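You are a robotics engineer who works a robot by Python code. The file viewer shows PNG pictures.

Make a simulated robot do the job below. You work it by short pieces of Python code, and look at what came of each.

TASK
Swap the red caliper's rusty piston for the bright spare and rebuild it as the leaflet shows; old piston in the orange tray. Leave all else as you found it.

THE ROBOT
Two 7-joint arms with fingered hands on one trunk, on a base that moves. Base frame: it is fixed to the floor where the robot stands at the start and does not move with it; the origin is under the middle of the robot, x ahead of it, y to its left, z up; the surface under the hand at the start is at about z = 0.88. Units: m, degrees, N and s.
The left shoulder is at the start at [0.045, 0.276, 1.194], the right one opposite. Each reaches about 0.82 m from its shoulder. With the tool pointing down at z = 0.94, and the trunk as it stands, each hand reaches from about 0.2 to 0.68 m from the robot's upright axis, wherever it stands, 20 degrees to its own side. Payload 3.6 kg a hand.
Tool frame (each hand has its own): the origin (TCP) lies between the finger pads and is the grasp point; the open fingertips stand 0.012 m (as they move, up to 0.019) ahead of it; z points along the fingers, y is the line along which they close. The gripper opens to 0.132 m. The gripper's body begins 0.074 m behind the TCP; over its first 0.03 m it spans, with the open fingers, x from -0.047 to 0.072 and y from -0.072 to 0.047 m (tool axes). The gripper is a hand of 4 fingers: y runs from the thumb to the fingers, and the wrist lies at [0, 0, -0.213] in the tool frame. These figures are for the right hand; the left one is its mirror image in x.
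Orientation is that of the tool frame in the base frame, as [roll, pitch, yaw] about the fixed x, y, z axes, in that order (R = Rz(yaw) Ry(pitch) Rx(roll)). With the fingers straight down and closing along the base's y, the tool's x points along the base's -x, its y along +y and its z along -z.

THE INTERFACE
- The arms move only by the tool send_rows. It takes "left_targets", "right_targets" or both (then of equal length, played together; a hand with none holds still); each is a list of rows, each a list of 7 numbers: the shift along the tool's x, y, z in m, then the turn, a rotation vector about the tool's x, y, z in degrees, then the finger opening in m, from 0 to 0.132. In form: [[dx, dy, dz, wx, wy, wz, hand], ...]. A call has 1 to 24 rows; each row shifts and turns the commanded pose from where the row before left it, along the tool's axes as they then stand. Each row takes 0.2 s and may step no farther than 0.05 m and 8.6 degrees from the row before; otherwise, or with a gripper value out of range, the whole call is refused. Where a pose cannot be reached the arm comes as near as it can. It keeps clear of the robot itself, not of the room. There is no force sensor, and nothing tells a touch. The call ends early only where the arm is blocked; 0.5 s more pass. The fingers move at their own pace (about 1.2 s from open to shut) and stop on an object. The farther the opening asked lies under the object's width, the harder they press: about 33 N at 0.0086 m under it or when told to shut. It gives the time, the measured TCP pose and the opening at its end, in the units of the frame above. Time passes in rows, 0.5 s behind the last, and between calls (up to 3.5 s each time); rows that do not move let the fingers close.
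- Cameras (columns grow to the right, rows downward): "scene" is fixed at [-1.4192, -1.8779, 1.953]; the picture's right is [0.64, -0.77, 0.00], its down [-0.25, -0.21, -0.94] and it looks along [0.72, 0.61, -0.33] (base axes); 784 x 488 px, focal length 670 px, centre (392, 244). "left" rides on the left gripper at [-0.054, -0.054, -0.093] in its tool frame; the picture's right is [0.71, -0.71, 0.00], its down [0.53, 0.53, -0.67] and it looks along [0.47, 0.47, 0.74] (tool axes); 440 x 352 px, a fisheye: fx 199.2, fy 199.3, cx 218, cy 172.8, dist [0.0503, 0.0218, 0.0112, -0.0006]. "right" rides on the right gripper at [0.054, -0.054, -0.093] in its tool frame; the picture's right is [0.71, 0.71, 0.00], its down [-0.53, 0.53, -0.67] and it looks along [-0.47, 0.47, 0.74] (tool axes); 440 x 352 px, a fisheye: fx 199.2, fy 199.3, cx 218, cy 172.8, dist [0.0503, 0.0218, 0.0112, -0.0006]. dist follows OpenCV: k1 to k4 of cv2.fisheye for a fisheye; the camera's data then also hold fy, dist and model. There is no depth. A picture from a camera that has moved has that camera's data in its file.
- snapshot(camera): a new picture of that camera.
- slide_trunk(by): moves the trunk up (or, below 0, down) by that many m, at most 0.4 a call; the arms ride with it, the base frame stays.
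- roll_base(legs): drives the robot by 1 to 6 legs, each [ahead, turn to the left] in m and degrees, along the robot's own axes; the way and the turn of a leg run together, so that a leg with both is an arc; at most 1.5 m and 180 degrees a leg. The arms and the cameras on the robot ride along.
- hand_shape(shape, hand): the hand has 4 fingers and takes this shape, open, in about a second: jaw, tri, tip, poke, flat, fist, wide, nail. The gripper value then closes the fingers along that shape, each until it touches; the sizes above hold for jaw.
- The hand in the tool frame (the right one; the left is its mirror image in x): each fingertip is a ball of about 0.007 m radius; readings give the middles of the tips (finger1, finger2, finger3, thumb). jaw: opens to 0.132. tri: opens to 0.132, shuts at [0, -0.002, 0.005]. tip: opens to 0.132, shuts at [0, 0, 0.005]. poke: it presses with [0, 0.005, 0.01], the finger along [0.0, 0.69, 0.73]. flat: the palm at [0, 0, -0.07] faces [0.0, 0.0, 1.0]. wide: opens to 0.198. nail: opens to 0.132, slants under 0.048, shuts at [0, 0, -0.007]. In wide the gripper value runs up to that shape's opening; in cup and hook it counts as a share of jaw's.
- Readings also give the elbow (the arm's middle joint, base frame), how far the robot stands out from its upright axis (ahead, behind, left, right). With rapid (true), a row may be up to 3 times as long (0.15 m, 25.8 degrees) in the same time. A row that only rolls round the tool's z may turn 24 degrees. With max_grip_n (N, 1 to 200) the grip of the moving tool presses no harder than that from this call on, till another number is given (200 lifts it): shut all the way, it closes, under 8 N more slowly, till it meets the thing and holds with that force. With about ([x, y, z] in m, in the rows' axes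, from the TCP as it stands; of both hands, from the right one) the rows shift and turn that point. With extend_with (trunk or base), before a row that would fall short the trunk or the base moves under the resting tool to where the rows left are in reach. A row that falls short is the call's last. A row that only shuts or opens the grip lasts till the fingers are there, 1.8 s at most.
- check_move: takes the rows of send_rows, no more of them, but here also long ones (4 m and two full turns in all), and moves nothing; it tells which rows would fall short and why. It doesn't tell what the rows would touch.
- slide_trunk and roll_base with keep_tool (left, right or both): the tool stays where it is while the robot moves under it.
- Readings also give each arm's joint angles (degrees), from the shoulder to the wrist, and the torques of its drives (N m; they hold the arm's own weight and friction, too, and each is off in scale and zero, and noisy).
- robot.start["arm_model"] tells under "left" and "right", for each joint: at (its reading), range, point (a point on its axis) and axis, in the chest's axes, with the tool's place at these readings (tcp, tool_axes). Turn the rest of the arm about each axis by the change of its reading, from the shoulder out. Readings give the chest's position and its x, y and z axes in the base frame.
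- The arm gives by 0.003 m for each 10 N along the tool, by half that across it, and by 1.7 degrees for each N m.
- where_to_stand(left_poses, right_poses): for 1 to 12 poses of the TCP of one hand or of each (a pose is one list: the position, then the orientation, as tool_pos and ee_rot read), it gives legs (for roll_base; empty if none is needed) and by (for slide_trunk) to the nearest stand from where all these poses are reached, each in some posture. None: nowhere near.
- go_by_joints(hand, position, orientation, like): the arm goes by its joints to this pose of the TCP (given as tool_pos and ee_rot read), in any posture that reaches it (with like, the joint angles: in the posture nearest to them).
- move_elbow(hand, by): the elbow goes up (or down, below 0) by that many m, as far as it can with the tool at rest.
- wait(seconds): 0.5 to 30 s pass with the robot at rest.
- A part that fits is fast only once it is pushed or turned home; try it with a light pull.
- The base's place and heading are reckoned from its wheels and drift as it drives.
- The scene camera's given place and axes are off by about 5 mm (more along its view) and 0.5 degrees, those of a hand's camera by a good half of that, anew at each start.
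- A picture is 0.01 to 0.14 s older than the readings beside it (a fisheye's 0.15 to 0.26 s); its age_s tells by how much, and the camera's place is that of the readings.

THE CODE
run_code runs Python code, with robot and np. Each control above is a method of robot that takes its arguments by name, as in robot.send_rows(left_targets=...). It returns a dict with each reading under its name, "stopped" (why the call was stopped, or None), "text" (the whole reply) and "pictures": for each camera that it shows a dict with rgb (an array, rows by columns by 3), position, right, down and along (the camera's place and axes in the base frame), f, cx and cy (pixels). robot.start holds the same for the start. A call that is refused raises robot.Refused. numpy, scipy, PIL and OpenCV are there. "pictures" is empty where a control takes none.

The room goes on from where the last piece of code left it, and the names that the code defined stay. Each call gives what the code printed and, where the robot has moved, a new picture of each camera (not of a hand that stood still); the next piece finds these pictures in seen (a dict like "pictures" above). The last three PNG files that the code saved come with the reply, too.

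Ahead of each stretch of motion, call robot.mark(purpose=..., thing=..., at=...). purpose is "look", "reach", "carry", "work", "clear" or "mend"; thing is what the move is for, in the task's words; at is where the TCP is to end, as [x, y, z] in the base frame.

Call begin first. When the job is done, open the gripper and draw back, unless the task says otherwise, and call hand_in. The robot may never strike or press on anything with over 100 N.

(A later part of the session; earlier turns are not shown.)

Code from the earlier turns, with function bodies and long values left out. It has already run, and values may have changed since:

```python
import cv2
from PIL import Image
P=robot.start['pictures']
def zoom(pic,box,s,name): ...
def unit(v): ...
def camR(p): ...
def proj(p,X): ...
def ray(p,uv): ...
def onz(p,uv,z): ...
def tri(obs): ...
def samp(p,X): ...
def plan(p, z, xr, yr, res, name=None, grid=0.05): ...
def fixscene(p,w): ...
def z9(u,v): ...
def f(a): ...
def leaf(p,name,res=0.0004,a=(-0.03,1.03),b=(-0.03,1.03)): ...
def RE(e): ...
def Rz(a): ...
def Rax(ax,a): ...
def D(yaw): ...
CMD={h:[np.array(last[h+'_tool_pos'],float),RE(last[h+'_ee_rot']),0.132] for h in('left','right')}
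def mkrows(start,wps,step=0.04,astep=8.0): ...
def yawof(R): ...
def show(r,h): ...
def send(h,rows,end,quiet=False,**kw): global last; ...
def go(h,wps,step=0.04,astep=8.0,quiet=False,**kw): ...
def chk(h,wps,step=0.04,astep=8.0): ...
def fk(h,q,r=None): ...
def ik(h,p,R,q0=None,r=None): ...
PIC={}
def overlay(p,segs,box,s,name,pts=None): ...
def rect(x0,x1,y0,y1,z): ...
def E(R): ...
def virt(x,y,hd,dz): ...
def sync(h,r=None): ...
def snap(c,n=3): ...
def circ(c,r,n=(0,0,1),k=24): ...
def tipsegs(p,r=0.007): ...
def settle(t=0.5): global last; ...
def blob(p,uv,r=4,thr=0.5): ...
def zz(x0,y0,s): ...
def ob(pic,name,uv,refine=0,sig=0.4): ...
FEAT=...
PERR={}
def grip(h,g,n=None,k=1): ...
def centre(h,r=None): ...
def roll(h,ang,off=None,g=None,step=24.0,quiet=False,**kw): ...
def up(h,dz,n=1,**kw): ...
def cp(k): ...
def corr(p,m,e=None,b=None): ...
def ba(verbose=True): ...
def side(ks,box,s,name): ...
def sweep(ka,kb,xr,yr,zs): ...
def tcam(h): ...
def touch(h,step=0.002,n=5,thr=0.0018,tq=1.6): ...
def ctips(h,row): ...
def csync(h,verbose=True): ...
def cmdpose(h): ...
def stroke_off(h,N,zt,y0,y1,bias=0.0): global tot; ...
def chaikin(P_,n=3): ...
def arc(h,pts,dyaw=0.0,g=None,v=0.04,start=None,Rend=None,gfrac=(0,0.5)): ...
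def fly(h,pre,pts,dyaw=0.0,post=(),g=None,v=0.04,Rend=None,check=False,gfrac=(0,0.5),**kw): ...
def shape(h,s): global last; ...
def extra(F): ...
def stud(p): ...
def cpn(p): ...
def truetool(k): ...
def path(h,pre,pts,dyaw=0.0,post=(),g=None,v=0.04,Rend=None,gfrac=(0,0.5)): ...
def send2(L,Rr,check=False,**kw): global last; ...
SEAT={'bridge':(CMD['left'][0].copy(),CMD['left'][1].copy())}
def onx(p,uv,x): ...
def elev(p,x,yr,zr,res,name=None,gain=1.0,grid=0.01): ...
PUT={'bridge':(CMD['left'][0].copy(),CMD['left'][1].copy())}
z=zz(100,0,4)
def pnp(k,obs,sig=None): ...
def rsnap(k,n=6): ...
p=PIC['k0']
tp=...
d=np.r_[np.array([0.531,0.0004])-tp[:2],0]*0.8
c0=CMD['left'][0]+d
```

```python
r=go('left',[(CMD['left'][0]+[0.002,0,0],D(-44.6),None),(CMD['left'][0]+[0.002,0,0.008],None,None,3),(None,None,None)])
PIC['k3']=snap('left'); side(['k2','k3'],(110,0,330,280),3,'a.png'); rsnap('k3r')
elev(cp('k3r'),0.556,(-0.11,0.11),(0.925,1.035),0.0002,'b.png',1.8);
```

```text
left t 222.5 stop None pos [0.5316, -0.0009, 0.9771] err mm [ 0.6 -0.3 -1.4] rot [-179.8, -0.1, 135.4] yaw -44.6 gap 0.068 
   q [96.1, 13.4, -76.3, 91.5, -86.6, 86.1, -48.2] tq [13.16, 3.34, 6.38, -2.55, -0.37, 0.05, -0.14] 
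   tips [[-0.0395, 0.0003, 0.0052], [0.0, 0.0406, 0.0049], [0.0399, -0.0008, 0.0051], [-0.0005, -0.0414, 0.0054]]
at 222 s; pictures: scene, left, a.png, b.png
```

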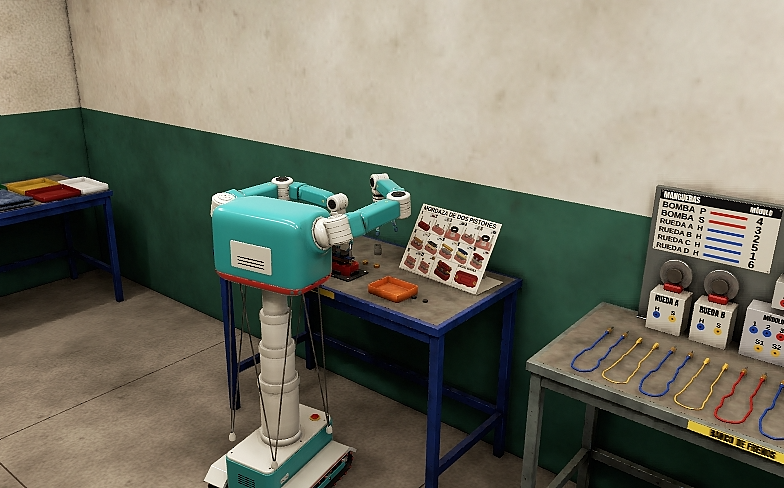

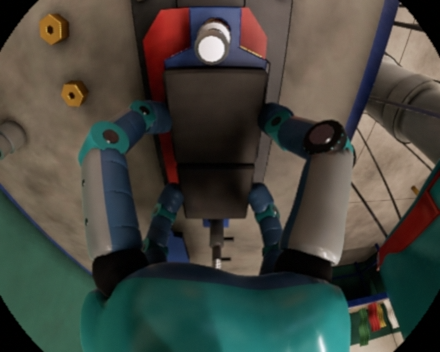

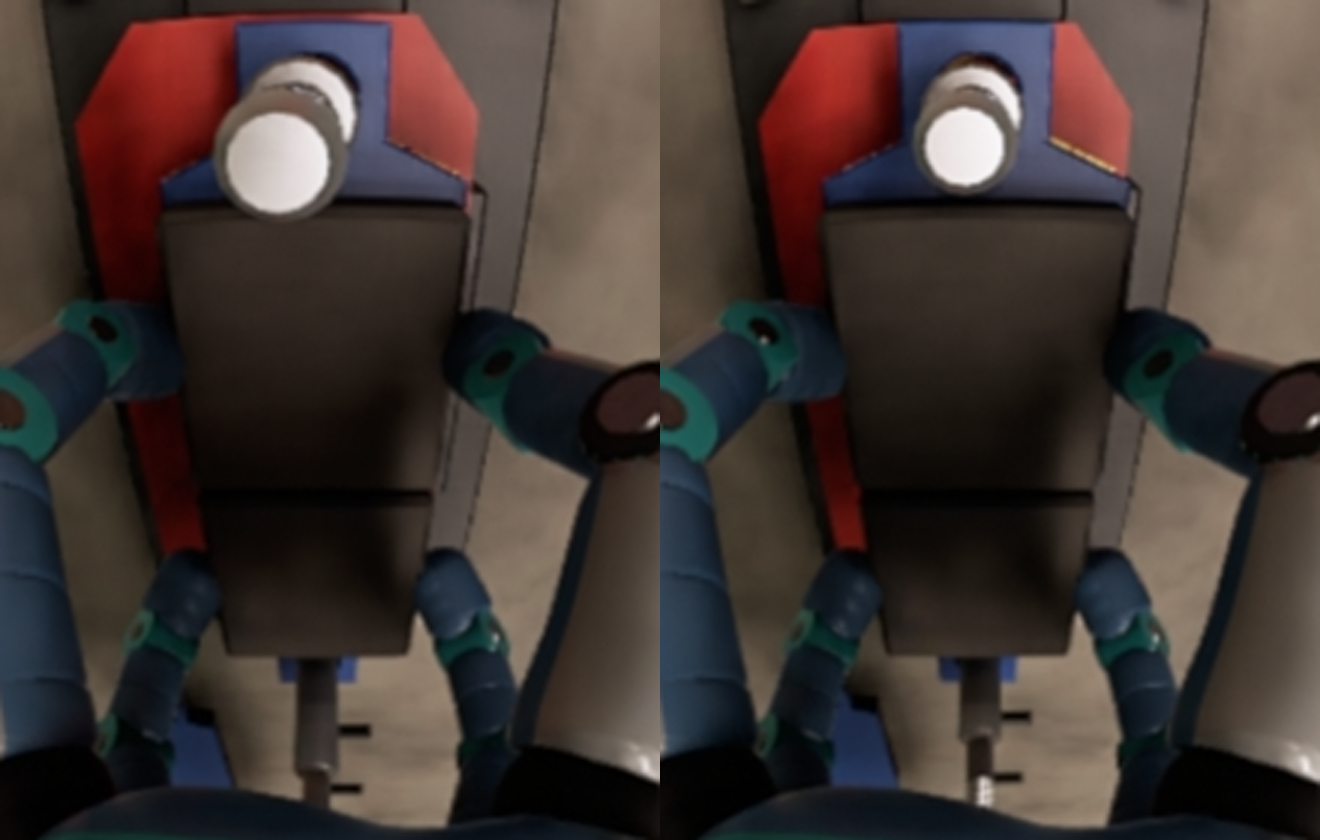

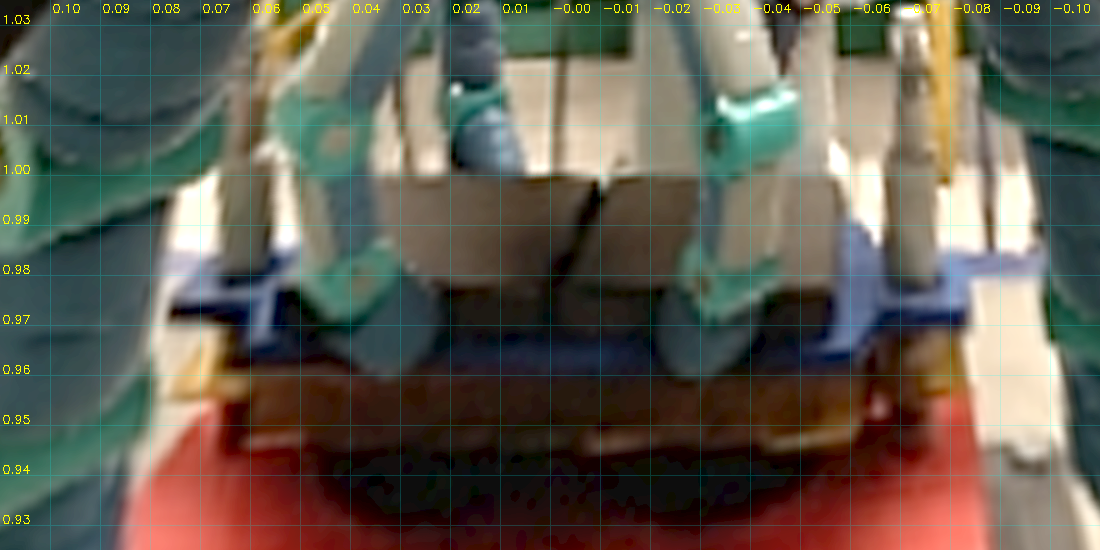

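```python
c0=CMD['left'][0]
SEAT['ipad']=(np.array([c0[0],c0[1],0.9635]),CMD['left'][1].copy())
r=go('left',[(c0+[0,0,0.035],None,None,4),(c0+[0,0,0.074],None,None,2)])
PIC['k4']=snap('left')
r=fly('left',[],[[0.525,0.10,1.07],[0.44,0.27,1.04],[0.435,0.28,0.96],[0.435,0.28,0.915]],0,post=[([0.435,0.28,0.90],None,None,2)],v=0.04,Rend=D(-45))
t=touch('left',0.002,5,thr=0.0018,tq=1.3)
PIC['k5']=snap('left'); side(['k4','k5'],(110,0,330,260),3,'a.png')
```

```text
left t 224.2 stop None pos [0.5335, -0.0003, 1.0528] err mm [2.5 0.3 0.3] rot [-179.9, 0.0, 135.3] yaw -44.7 gap 0.068 
   q [102.5, 15.7, -70.0, 89.8, -79.6, 92.3, -49.5] tq [12.82, 3.9, 6.12, -3.4, -0.18, 0.36, -0.11] 
   tips [[-0.0395, 0.0003, 0.0052], [0.0, 0.0406, 0.0049], [0.0399, -0.0008, 0.0051], [-0.0005, -0.0414, 0.0054]]
left t 228.0 stop None pos [0.4345, 0.2817, 0.8997] err mm [-0.5  1.7 -0.3] rot [-179.9, 0.0, 135.3] yaw -44.7 gap 0.068 
   q [67.2, 64.9, -75.5, 137.2, -102.5, 81.9, -58.3] tq [9.8, 3.57, 4.84, -0.53, -0.11, 0.39, -0.04] 
   tips [[-0.0395, 0.0003, 0.0052], [0.0, 0.0399, 0.0049], [0.0399, -0.0008, 0.0051], [-0.0005, -0.0414, 0.0054]]
cmd 0.8980 [0.4347, 0.2817, 0.8966] de -1.1 dtq [-0.9 -0.  -0.3 -0.2 -0.  -0.1 -0.1]
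cmd 0.8960 [0.4346, 0.2817, 0.8963] de 0.6 dtq [-1.2 -0.9 -1.4 -0.3 -0.1 -0.4  0. ]
cmd 0.8940 [0.4346, 0.2815, 0.8961] de 2.4 dtq [-3.3 -1.9 -2.5 -0.   0.2 -0.9 -0. ]
at 230 s; pictures: scene, left, a.png
```

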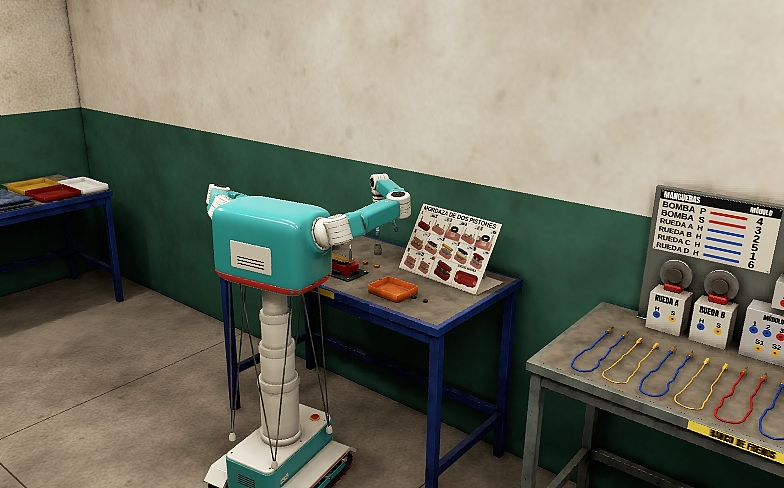

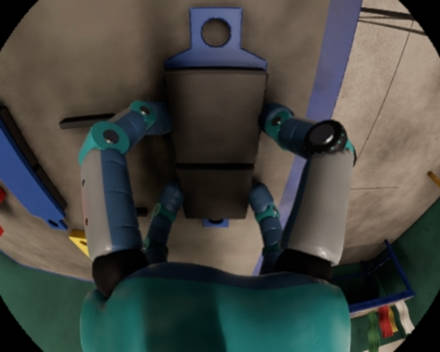

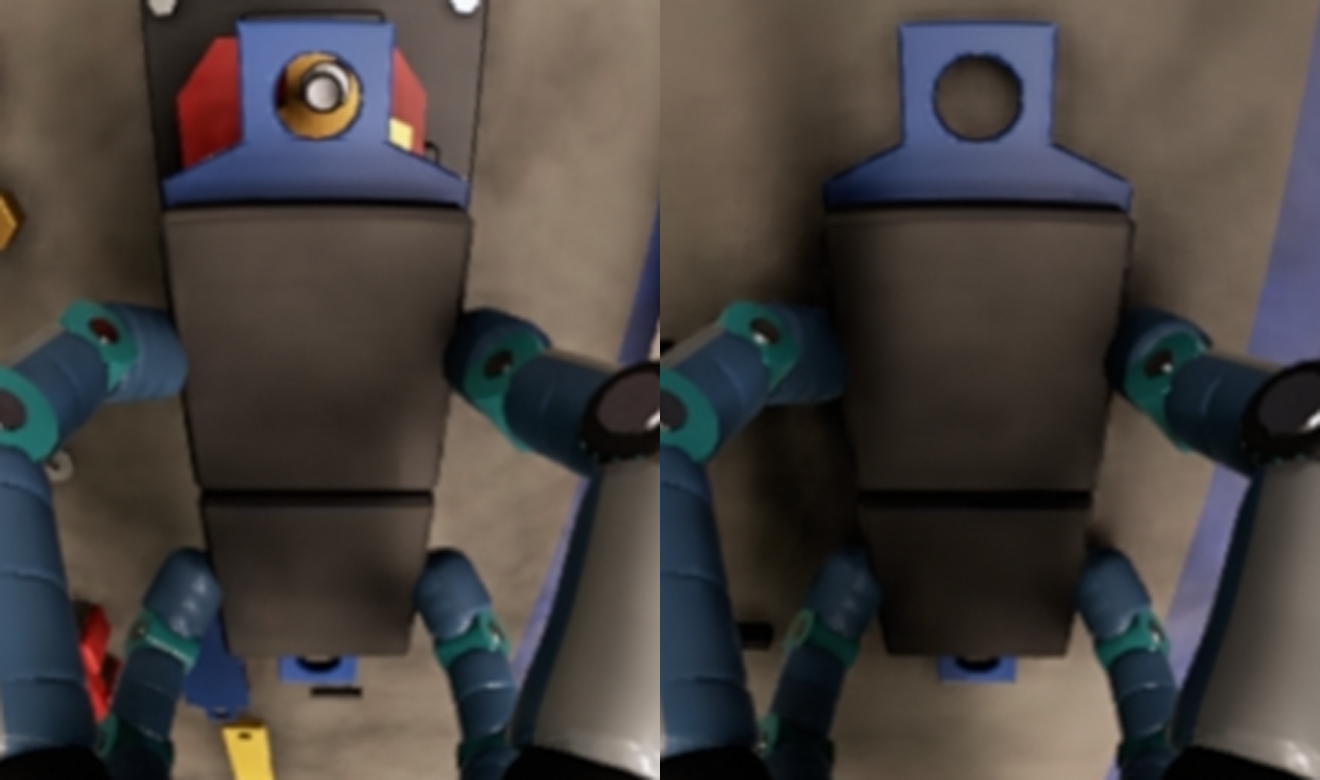

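```python
go('left',[(CMD['left'][0]+[0,0,0.0025],None,None)],quiet=True)
PUT['ipad']=(CMD['left'][0].copy(),CMD['left'][1].copy())
robot.mark(purpose='clear',thing='inner pad',at=[0.435,0.28,0.94])
r=grip('left',0.095,None,1)
PIC['k6']=snap('left')
robot.mark(purpose='reach',thing='shim',at=[0.5306,0.0003,0.952])
c0=CMD['left'][0]
r=fly('left',[(c0+[0,0,0.025],None,None)],[[0.437,0.275,1.03],[0.50,0.13,1.075],[0.5302,0.0,1.07],[0.5302,0.0,0.99]],0,g=0.10,v=0.04,post=[(None,None,None,2)],gfrac=(0.1,0.4))
PIC['m0']=p=snap('left'); zoom(p,(100,0,340,290),4,'a.png'); zoom(P['scene'],(280,140,340,215),12,'b.png')
elev(rsnap('m0r'),0.556,(-0.11,0.11),(0.92,1.03),0.0002,'c.png',1.6);
```

```text
left t 232.2 stop None pos [0.4338, 0.2805, 0.8957] err mm [-1.2  0.5 -0.8] rot [-179.9, -0.2, 135.4] yaw -44.6 gap 0.0939 
   q [66.7, 64.6, -75.8, 137.2, -103.3, 81.9, -58.0] tq [8.64, 2.89, 3.6, -1.03, -0.19, 0.31, -0.06] 
   tips [[-0.0555, -0.0004, 0.0048], [-0.0004, 0.0553, 0.0053], [0.0538, 0.0002, 0.0041], [-0.0004, -0.0545, 0.0053]]
left t 235.9 stop None pos [0.5291, -0.0003, 0.9895] err mm [-1.1 -0.3 -0.5] rot [-179.8, -0.1, 134.8] yaw -45.2 gap 0.0985 
   q [97.1, 13.9, -75.4, 91.8, -85.4, 87.0, -48.6] tq [11.52, 3.34, 4.94, -2.12, -0.22, 0.27, -0.03] 
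   tips [[-0.0564, -0.0001, 0.0049], [0.0004, 0.0561, 0.0049], [0.0571, -0.001, 0.0047], [-0.0006, -0.0562, 0.0055]]
at 236 s; pictures: scene, left, a.png, b.png, c.png
```

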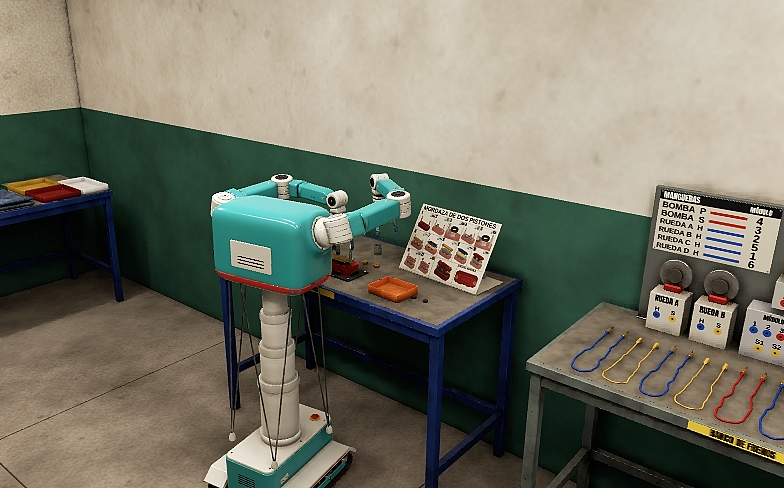

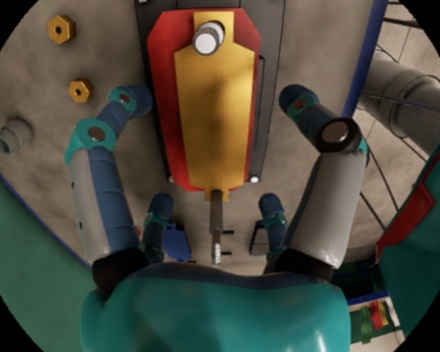

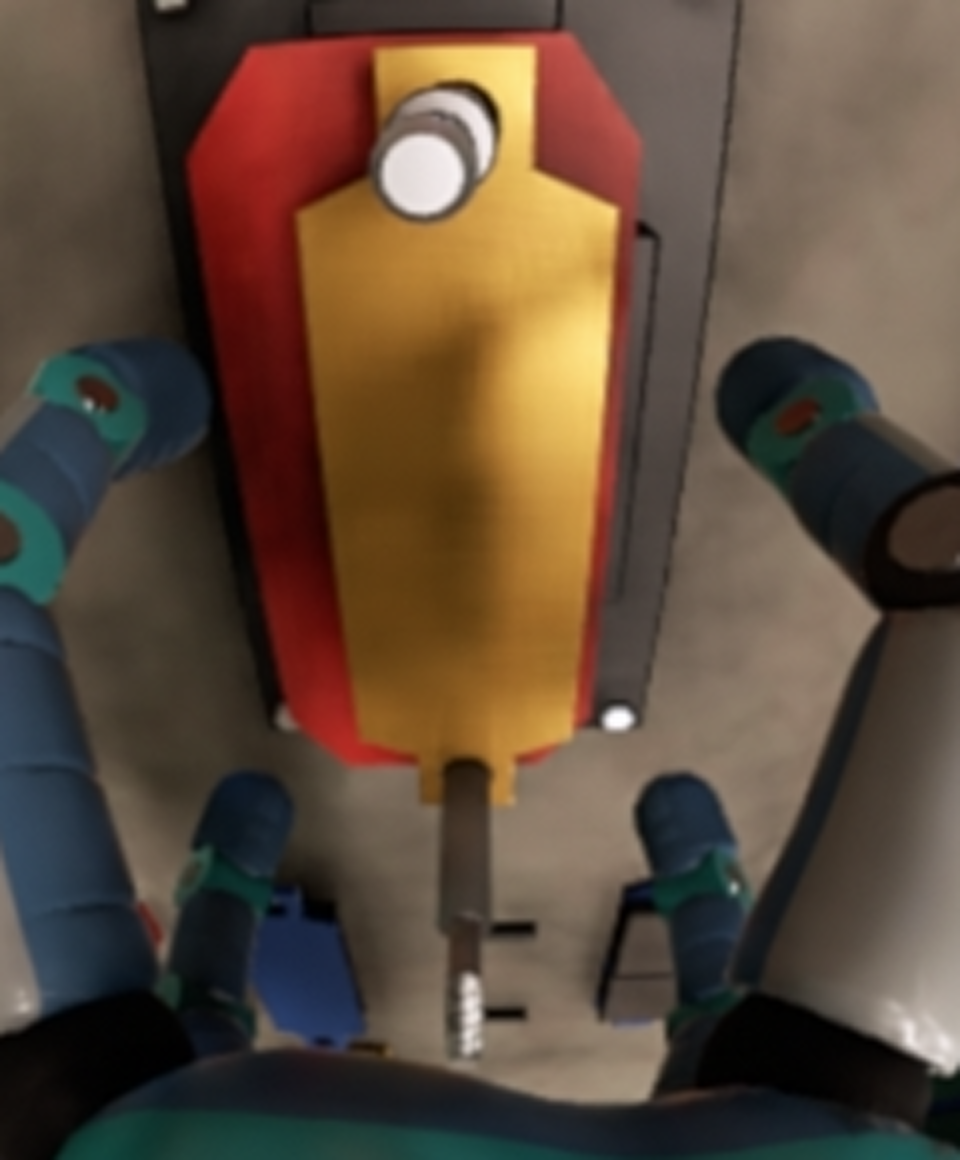

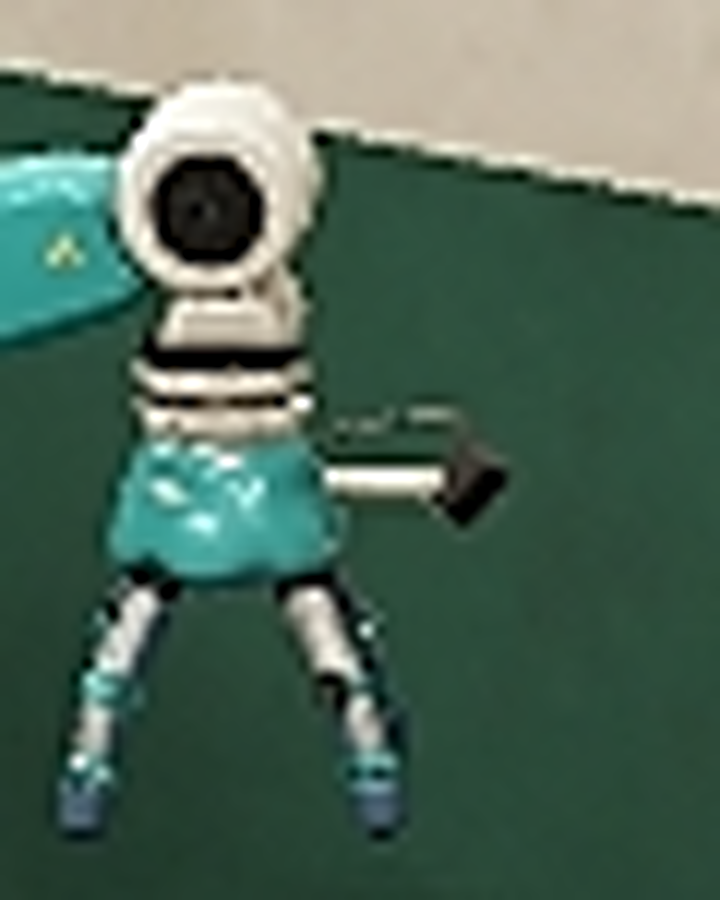

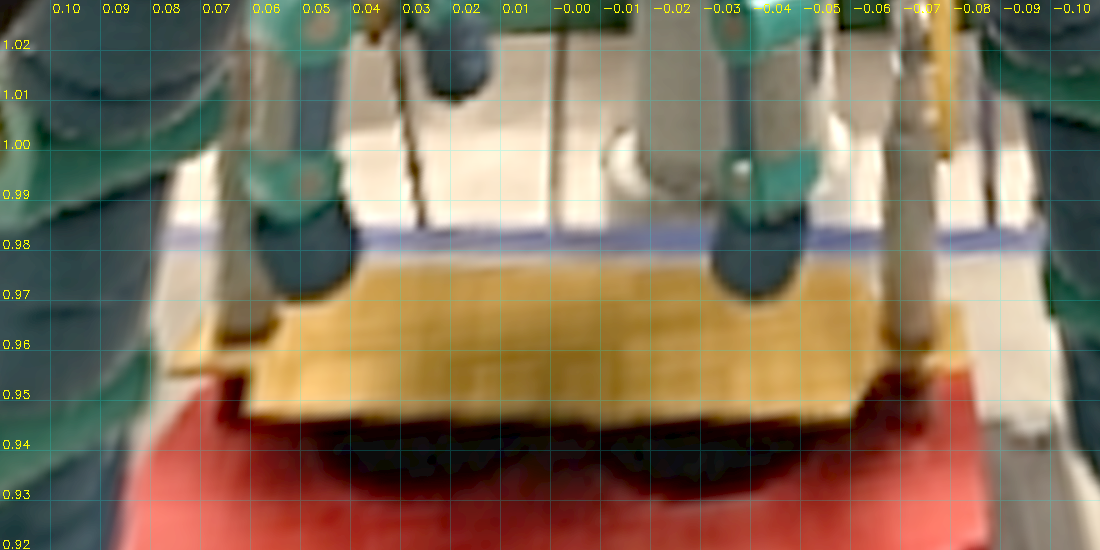

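```python
p=PIC['m0']
tp,tR=pnp('m0',[('sR',blob(p,z(422,172),12),0.3),('bFL',blob(p,z(618,718),4),0.4),('N1',(61.5,29.5),1.5),('N2',(80,91.5),1.5),(np.r_[FEAT['sL'][:2],0.9925],z(466,925),np.array([0.5,5]))])
for q in(0.944,0.946,0.948): print(q,[onz(cp('m0'),z(*u),q).round(4)[:2] for u in((297,213),(617,208),(358,740),(573,738),(375,49),(535,46),(421,803),(514,803))])
```

```text
m0 true tool [ 5.307e-01 -7.000e-04  9.900e-01] yaw -45.20 z [ 7.0e-04 -1.8e-03 -1.0e+00] cmd [0.5302 0.     0.99  ] res [ 0.3  0.3  0.1 -1.  -1.2  0.3 -0.7 -0.1 -0.3 -0.1]
0.944 [array([ 0.5575, -0.0588]), array([ 0.5043, -0.059 ]), array([0.5581, 0.0651]), array([0.5037, 0.0646]), array([ 0.5431, -0.0845]), array([ 0.5185, -0.0846]), array([0.5433, 0.0897]), array([0.5178, 0.0898])]
0.946 [array([ 0.5571, -0.0591]), array([ 0.5046, -0.0593]), array([0.5577, 0.063 ]), array([0.504 , 0.0626]), array([ 0.5429, -0.0844]), array([ 0.5186, -0.0845]), array([0.5431, 0.0873]), array([0.518 , 0.0874])]
0.948 [array([ 0.5567, -0.0593]), array([ 0.5049, -0.0595]), array([0.5572, 0.061 ]), array([0.5043, 0.0605]), array([ 0.5427, -0.0843]), array([ 0.5187, -0.0844]), array([0.5429, 0.0849]), array([0.5181, 0.085 ])]
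at 236 s; pictures: none, as the robot has not moved
```

```python
r=go('left',[([0.5306,0.0006,0.965],D(-44.8),0.095,2),([0.5306,0.0006,0.952],None,None,3),(None,None,None,2)])
PIC['m1']=snap('left'); rsnap('m1r')
ok=r['left_tool_pos'][2]<0.9538
if ok:
    r=grip('left',0.0,10,2)
    PIC['m2']=snap('left'); rsnap('m2r')
    side(['m1','m2'],(110,0,330,280),3,'a.png')
    Image.fromarray(np.vstack([elev(cp(k),0.560,(-0.11,0.11),(0.92,1.0),0.0002,None,1.8) for k in('m1r','m2r')])).save('b.png')
```

```text
left t 237.4 stop None pos [0.5323, 0.0004, 0.9519] err mm [ 1.7 -0.2 -0.1] rot [-179.8, 0.0, 135.4] yaw -44.6 gap 0.0931 
   q [93.9, 12.7, -78.7, 91.5, -88.9, 83.9, -48.1] tq [11.66, 2.52, 4.84, -2.11, -0.19, 0.28, -0.06] 
   tips [[-0.054, -0.0003, 0.0055], [-0.0008, 0.0539, 0.0058], [0.0537, 0.0001, 0.0057], [0.0005, -0.0538, 0.0048]]
left t 239.5 stop None pos [0.5319, 0.0002, 0.9553] err mm [ 1.3 -0.4  3.3] rot [-179.9, 0.0, 135.6] yaw -44.4 gap 0.0657 
   q [94.2, 12.8, -78.4, 91.5, -88.7, 84.1, -48.0] tq [9.41, 1.75, 2.77, -1.28, 0.04, 0.16, -0.15] 
   tips [[-0.0366, -0.0003, 0.0049], [0.0004, 0.0368, 0.006], [0.0407, -0.0004, 0.0056], [0.0004, -0.0399, 0.0049]]
at 240 s; pictures: scene, left, a.png, b.png
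```

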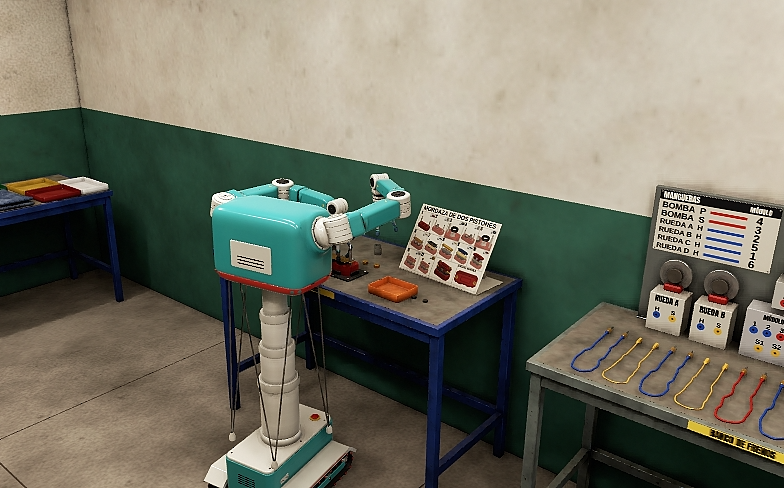

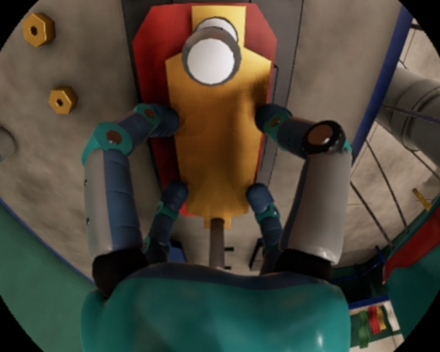

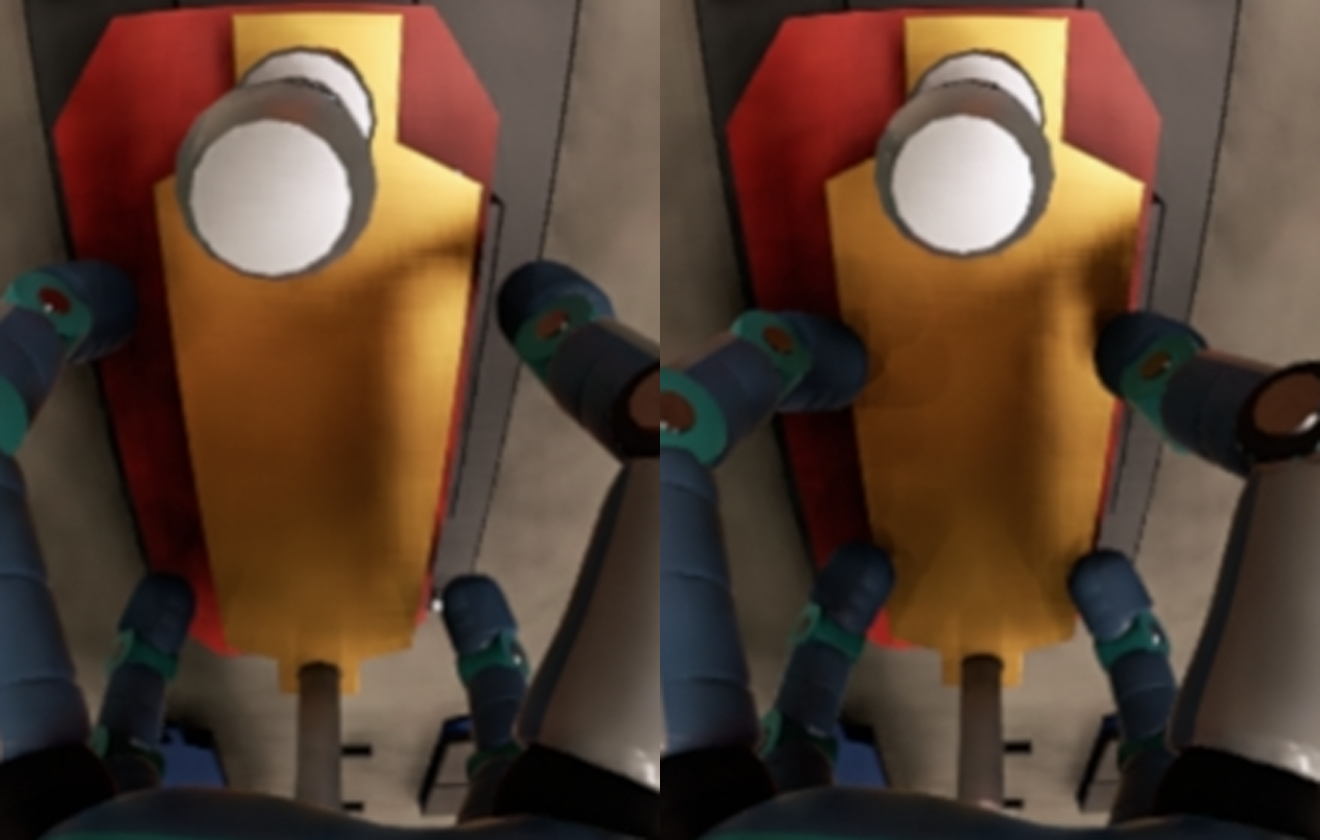

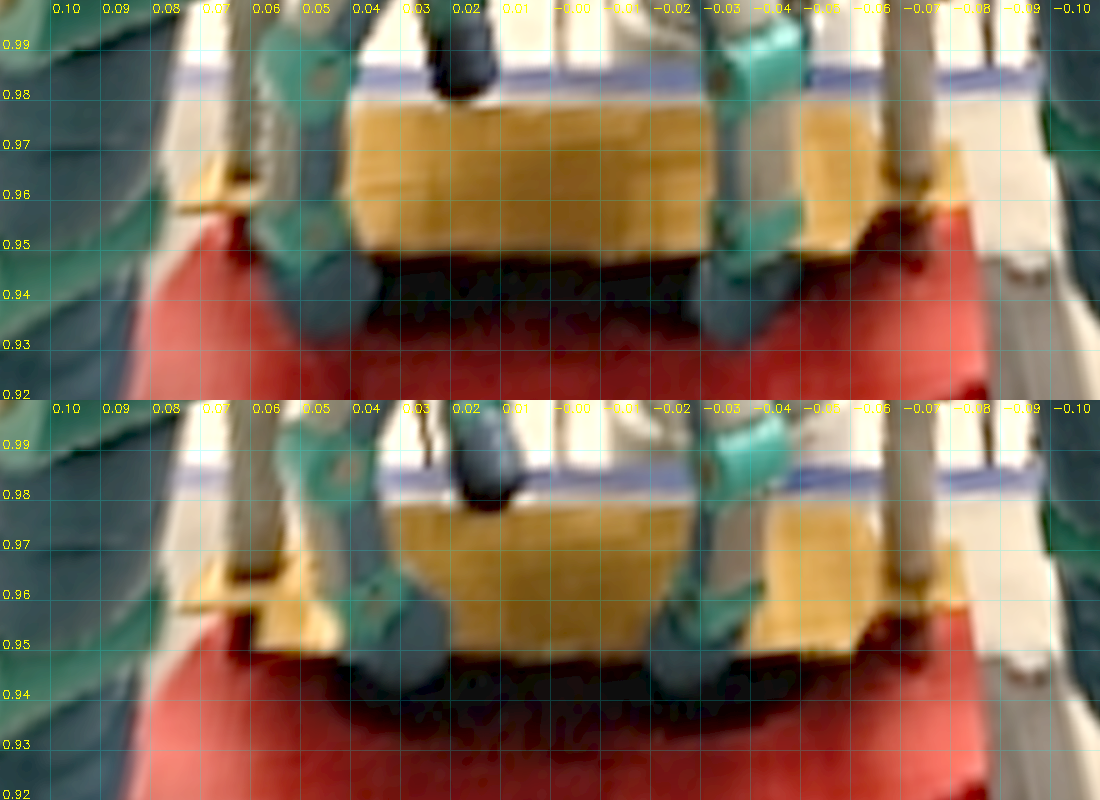

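```python
def gam(p,box,s,gain=3,g=0.55):
    x0,y0,x1,y1=box; im=(p['rgb'] if isinstance(p,dict) else p)[y0:y1,x0:x1].astype(np.float32)
    im=cv2.resize(im,None,fx=s,fy=s,interpolation=cv2.INTER_CUBIC); return (255*np.clip(im/255*gain,0,1)**g).astype(np.uint8)
def avg(c,n): return np.mean([robot.snapshot(camera=c)['pictures'][c]['rgb'] for i in range(n)],0)
A=avg('right',12)
Image.fromarray(np.vstack([gam(PIC['m0r'],(155,200,270,250),11),gam(A,(155,200,270,250),11)])).save('a.png')
Image.fromarray(gam(PIC['c7'],(270,55,360,110),12,2)).save('b.png')
```

```text
at 240 s; pictures: a.png, b.png
```

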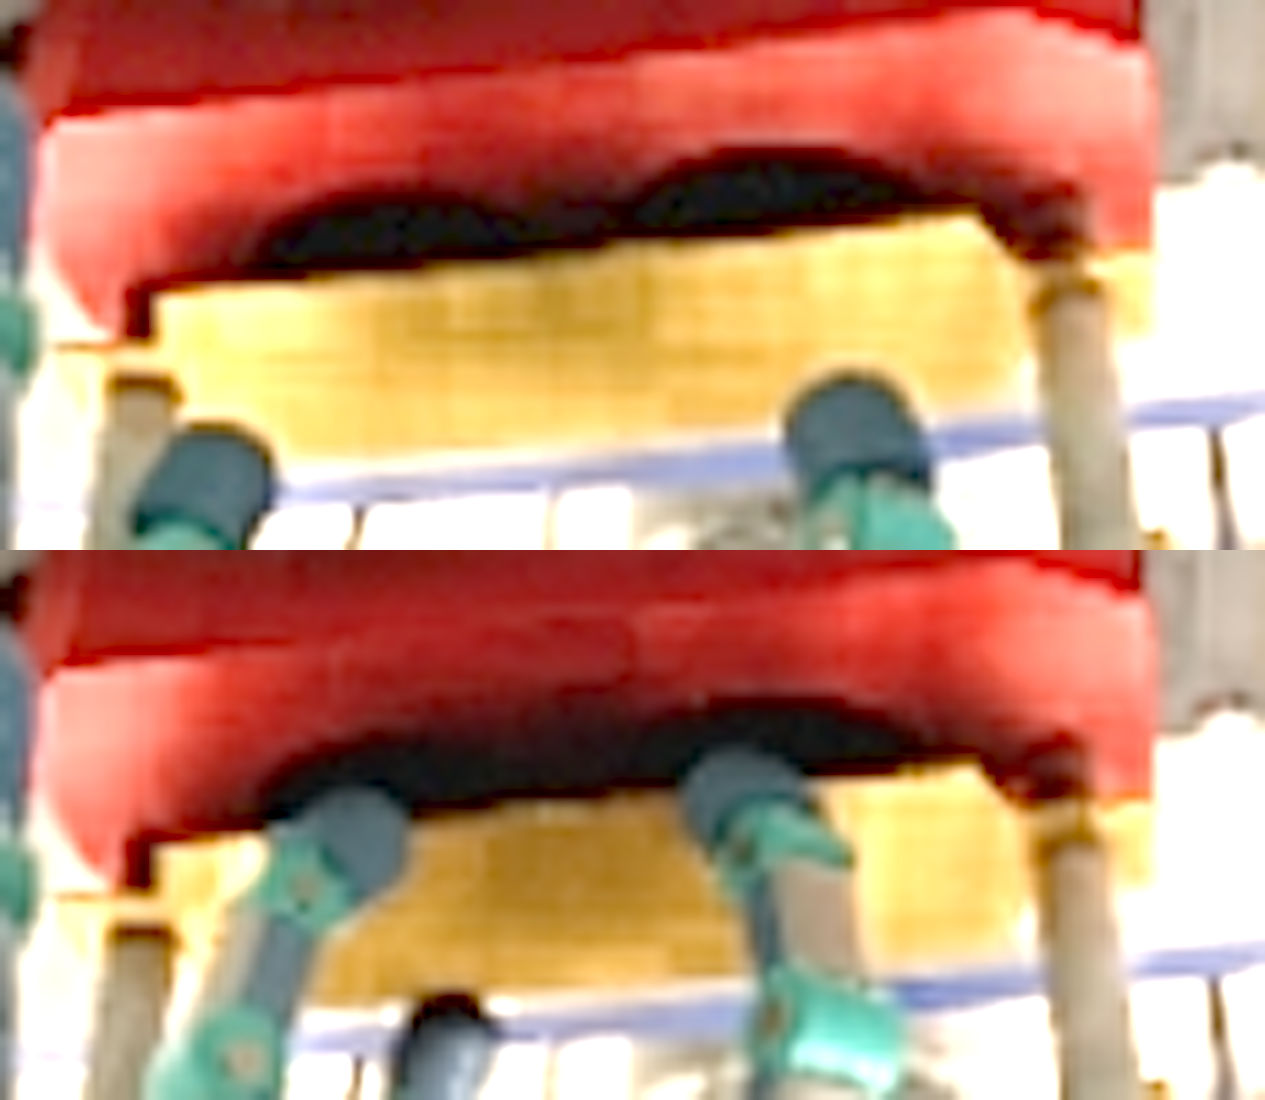

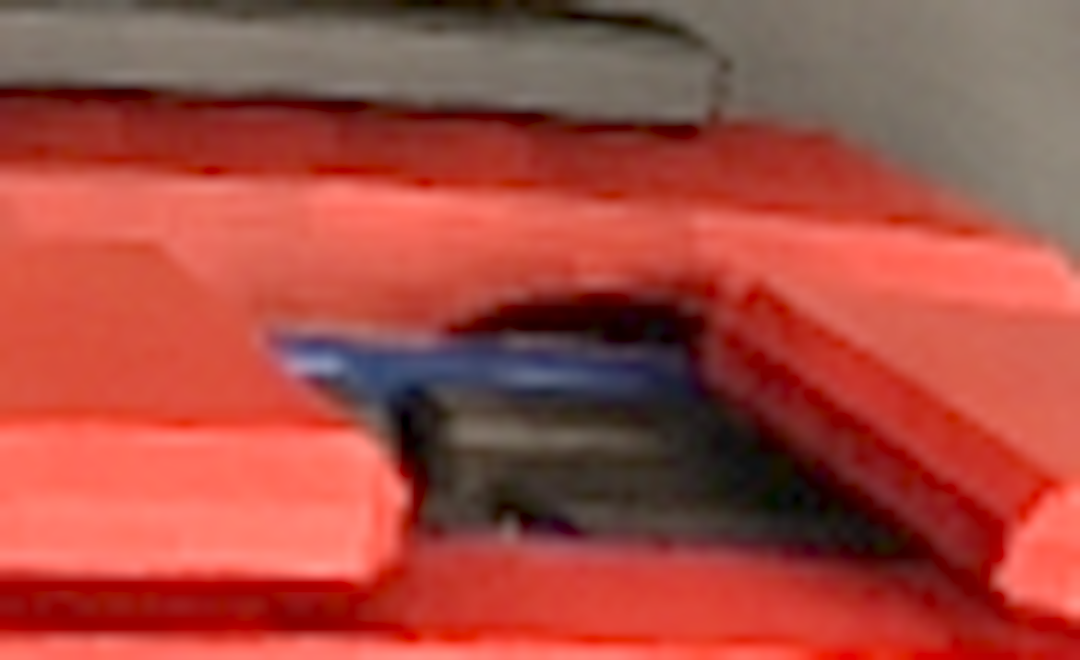

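```python
robot.mark(purpose='carry',thing='shim',at=[0.531,0.0,1.05])
r=go('left',[(CMD['left'][0]+[0.0003,0,0.011],None,None,4),(None,None,None)])
PIC['m3']=snap('left'); rsnap('m3r')
side(['m2','m3'],(110,0,330,280),3,'a.png')
Image.fromarray(np.vstack([elev(cp(k),0.560,(-0.11,0.11),(0.92,1.0),0.0002,None,1.8) for k in('m2r','m3r')])).save('b.png')
```

```text
left t 240.7 stop None pos [0.5321, 0.0014, 0.9625] err mm [ 1.2  0.8 -0.5] rot [-179.8, -0.2, 135.5] yaw -44.5 gap 0.0653 
   q [94.9, 13.1, -77.8, 91.6, -87.9, 84.8, -48.1] tq [12.06, 1.81, 5.33, -2.15, 0.06, 0.3, -0.13] 
   tips [[-0.0366, -0.0003, 0.0049], [0.0004, 0.0368, 0.006], [0.0407, -0.0004, 0.0056], [0.0004, -0.0399, 0.0049]]
at 241 s; pictures: scene, left, a.png, b.png
```

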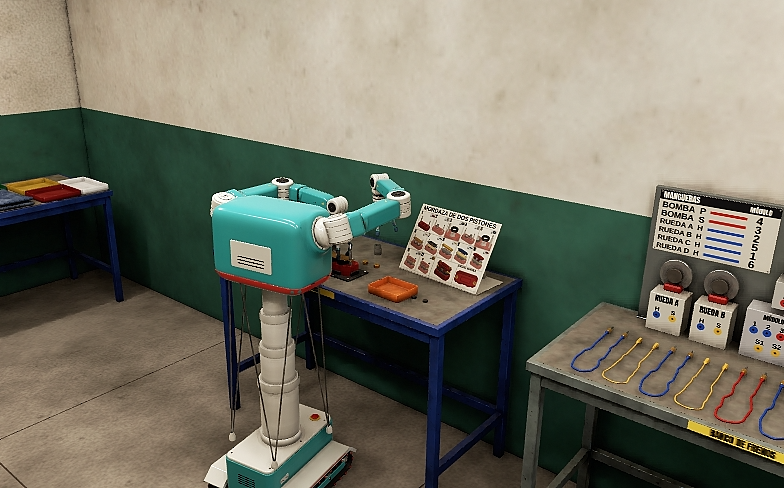

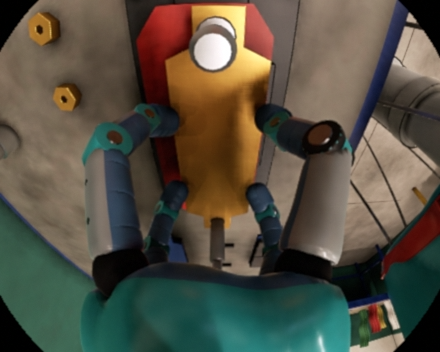

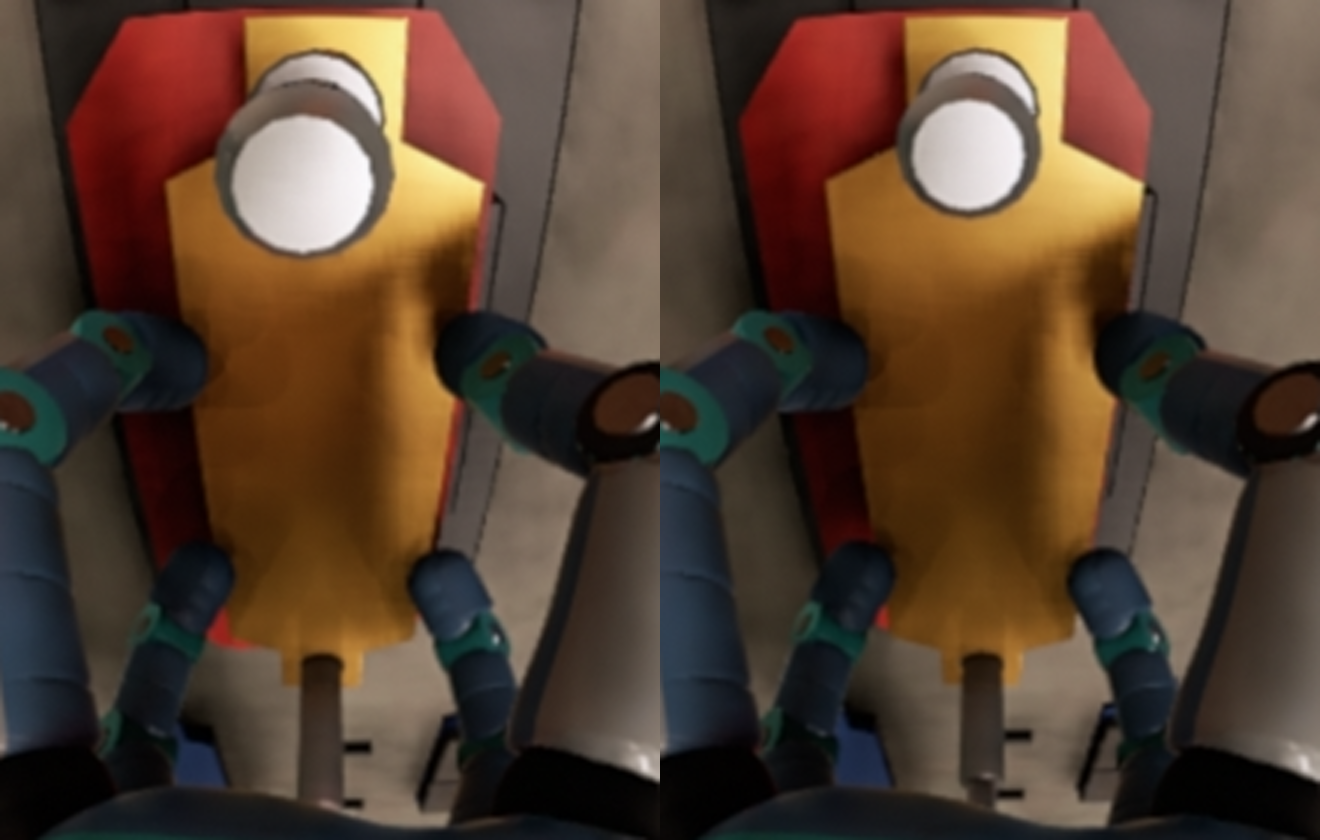

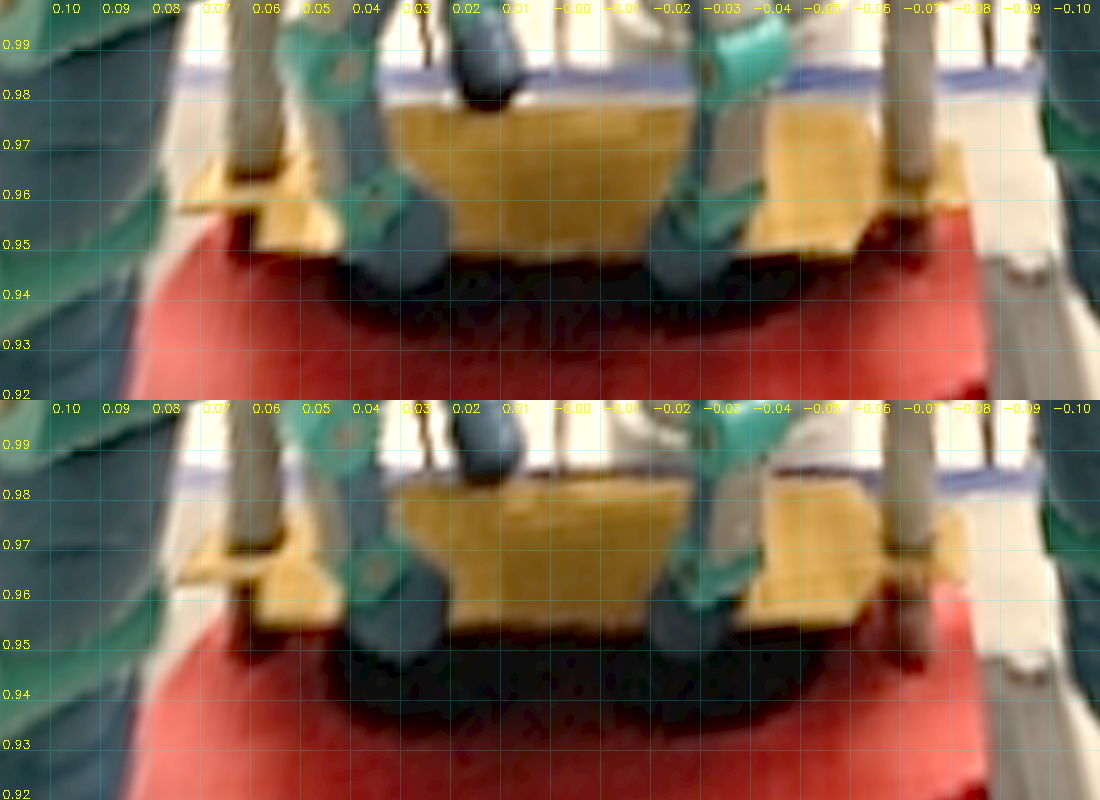

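```python
c0=CMD['left'][0].copy()
SEAT['shim']=(np.array([c0[0],c0[1],0.955]),CMD['left'][1].copy())
r=go('left',[(c0+[0,0,0.04],None,None,6)])
PIC['m4']=snap('left')
if abs(r['left_finger_gap']-0.0653)<0.003:
    r=go('left',[(c0+[0,0,0.085],None,None,4),(None,None,None)])
PIC['m5']=snap('left'); side(['m4','m5'],(110,0,330,280),3,'a.png'); rsnap('m5r')
Image.fromarray(gam(PIC['m5r'],(140,185,290,290),8,1.5,0.7)).save('b.png')
```

```text
left t 242.4 stop None pos [0.5315, 0.0005, 1.0021] err mm [ 0.6 -0.1 -0.9] rot [-179.9, -0.1, 135.4] yaw -44.6 gap 0.0653 
   q [98.2, 14.4, -74.3, 91.6, -84.2, 87.9, -48.4] tq [11.05, 3.48, 5.24, -2.28, -0.19, 0.34, -0.12] 
   tips [[-0.0366, -0.0003, 0.0049], [0.0004, 0.0368, 0.006], [0.0407, -0.0004, 0.0056], [0.0004, -0.0399, 0.0049]]
left t 243.8 stop None pos [0.5308, -0.0007, 1.0475] err mm [-0.1 -1.3 -0.5] rot [-179.9, -0.1, 135.4] yaw -44.6 gap 0.0653 
   q [102.1, 15.7, -70.6, 90.5, -80.1, 91.6, -49.1] tq [11.81, 2.97, 5.13, -3.24, -0.1, 0.42, -0.12] 
   tips [[-0.0366, -0.0003, 0.0049], [0.0004, 0.0368, 0.006], [0.0407, -0.0004, 0.0056], [0.0004, -0.0399, 0.0049]]
at 244 s; pictures: scene, left, a.png, b.png
```

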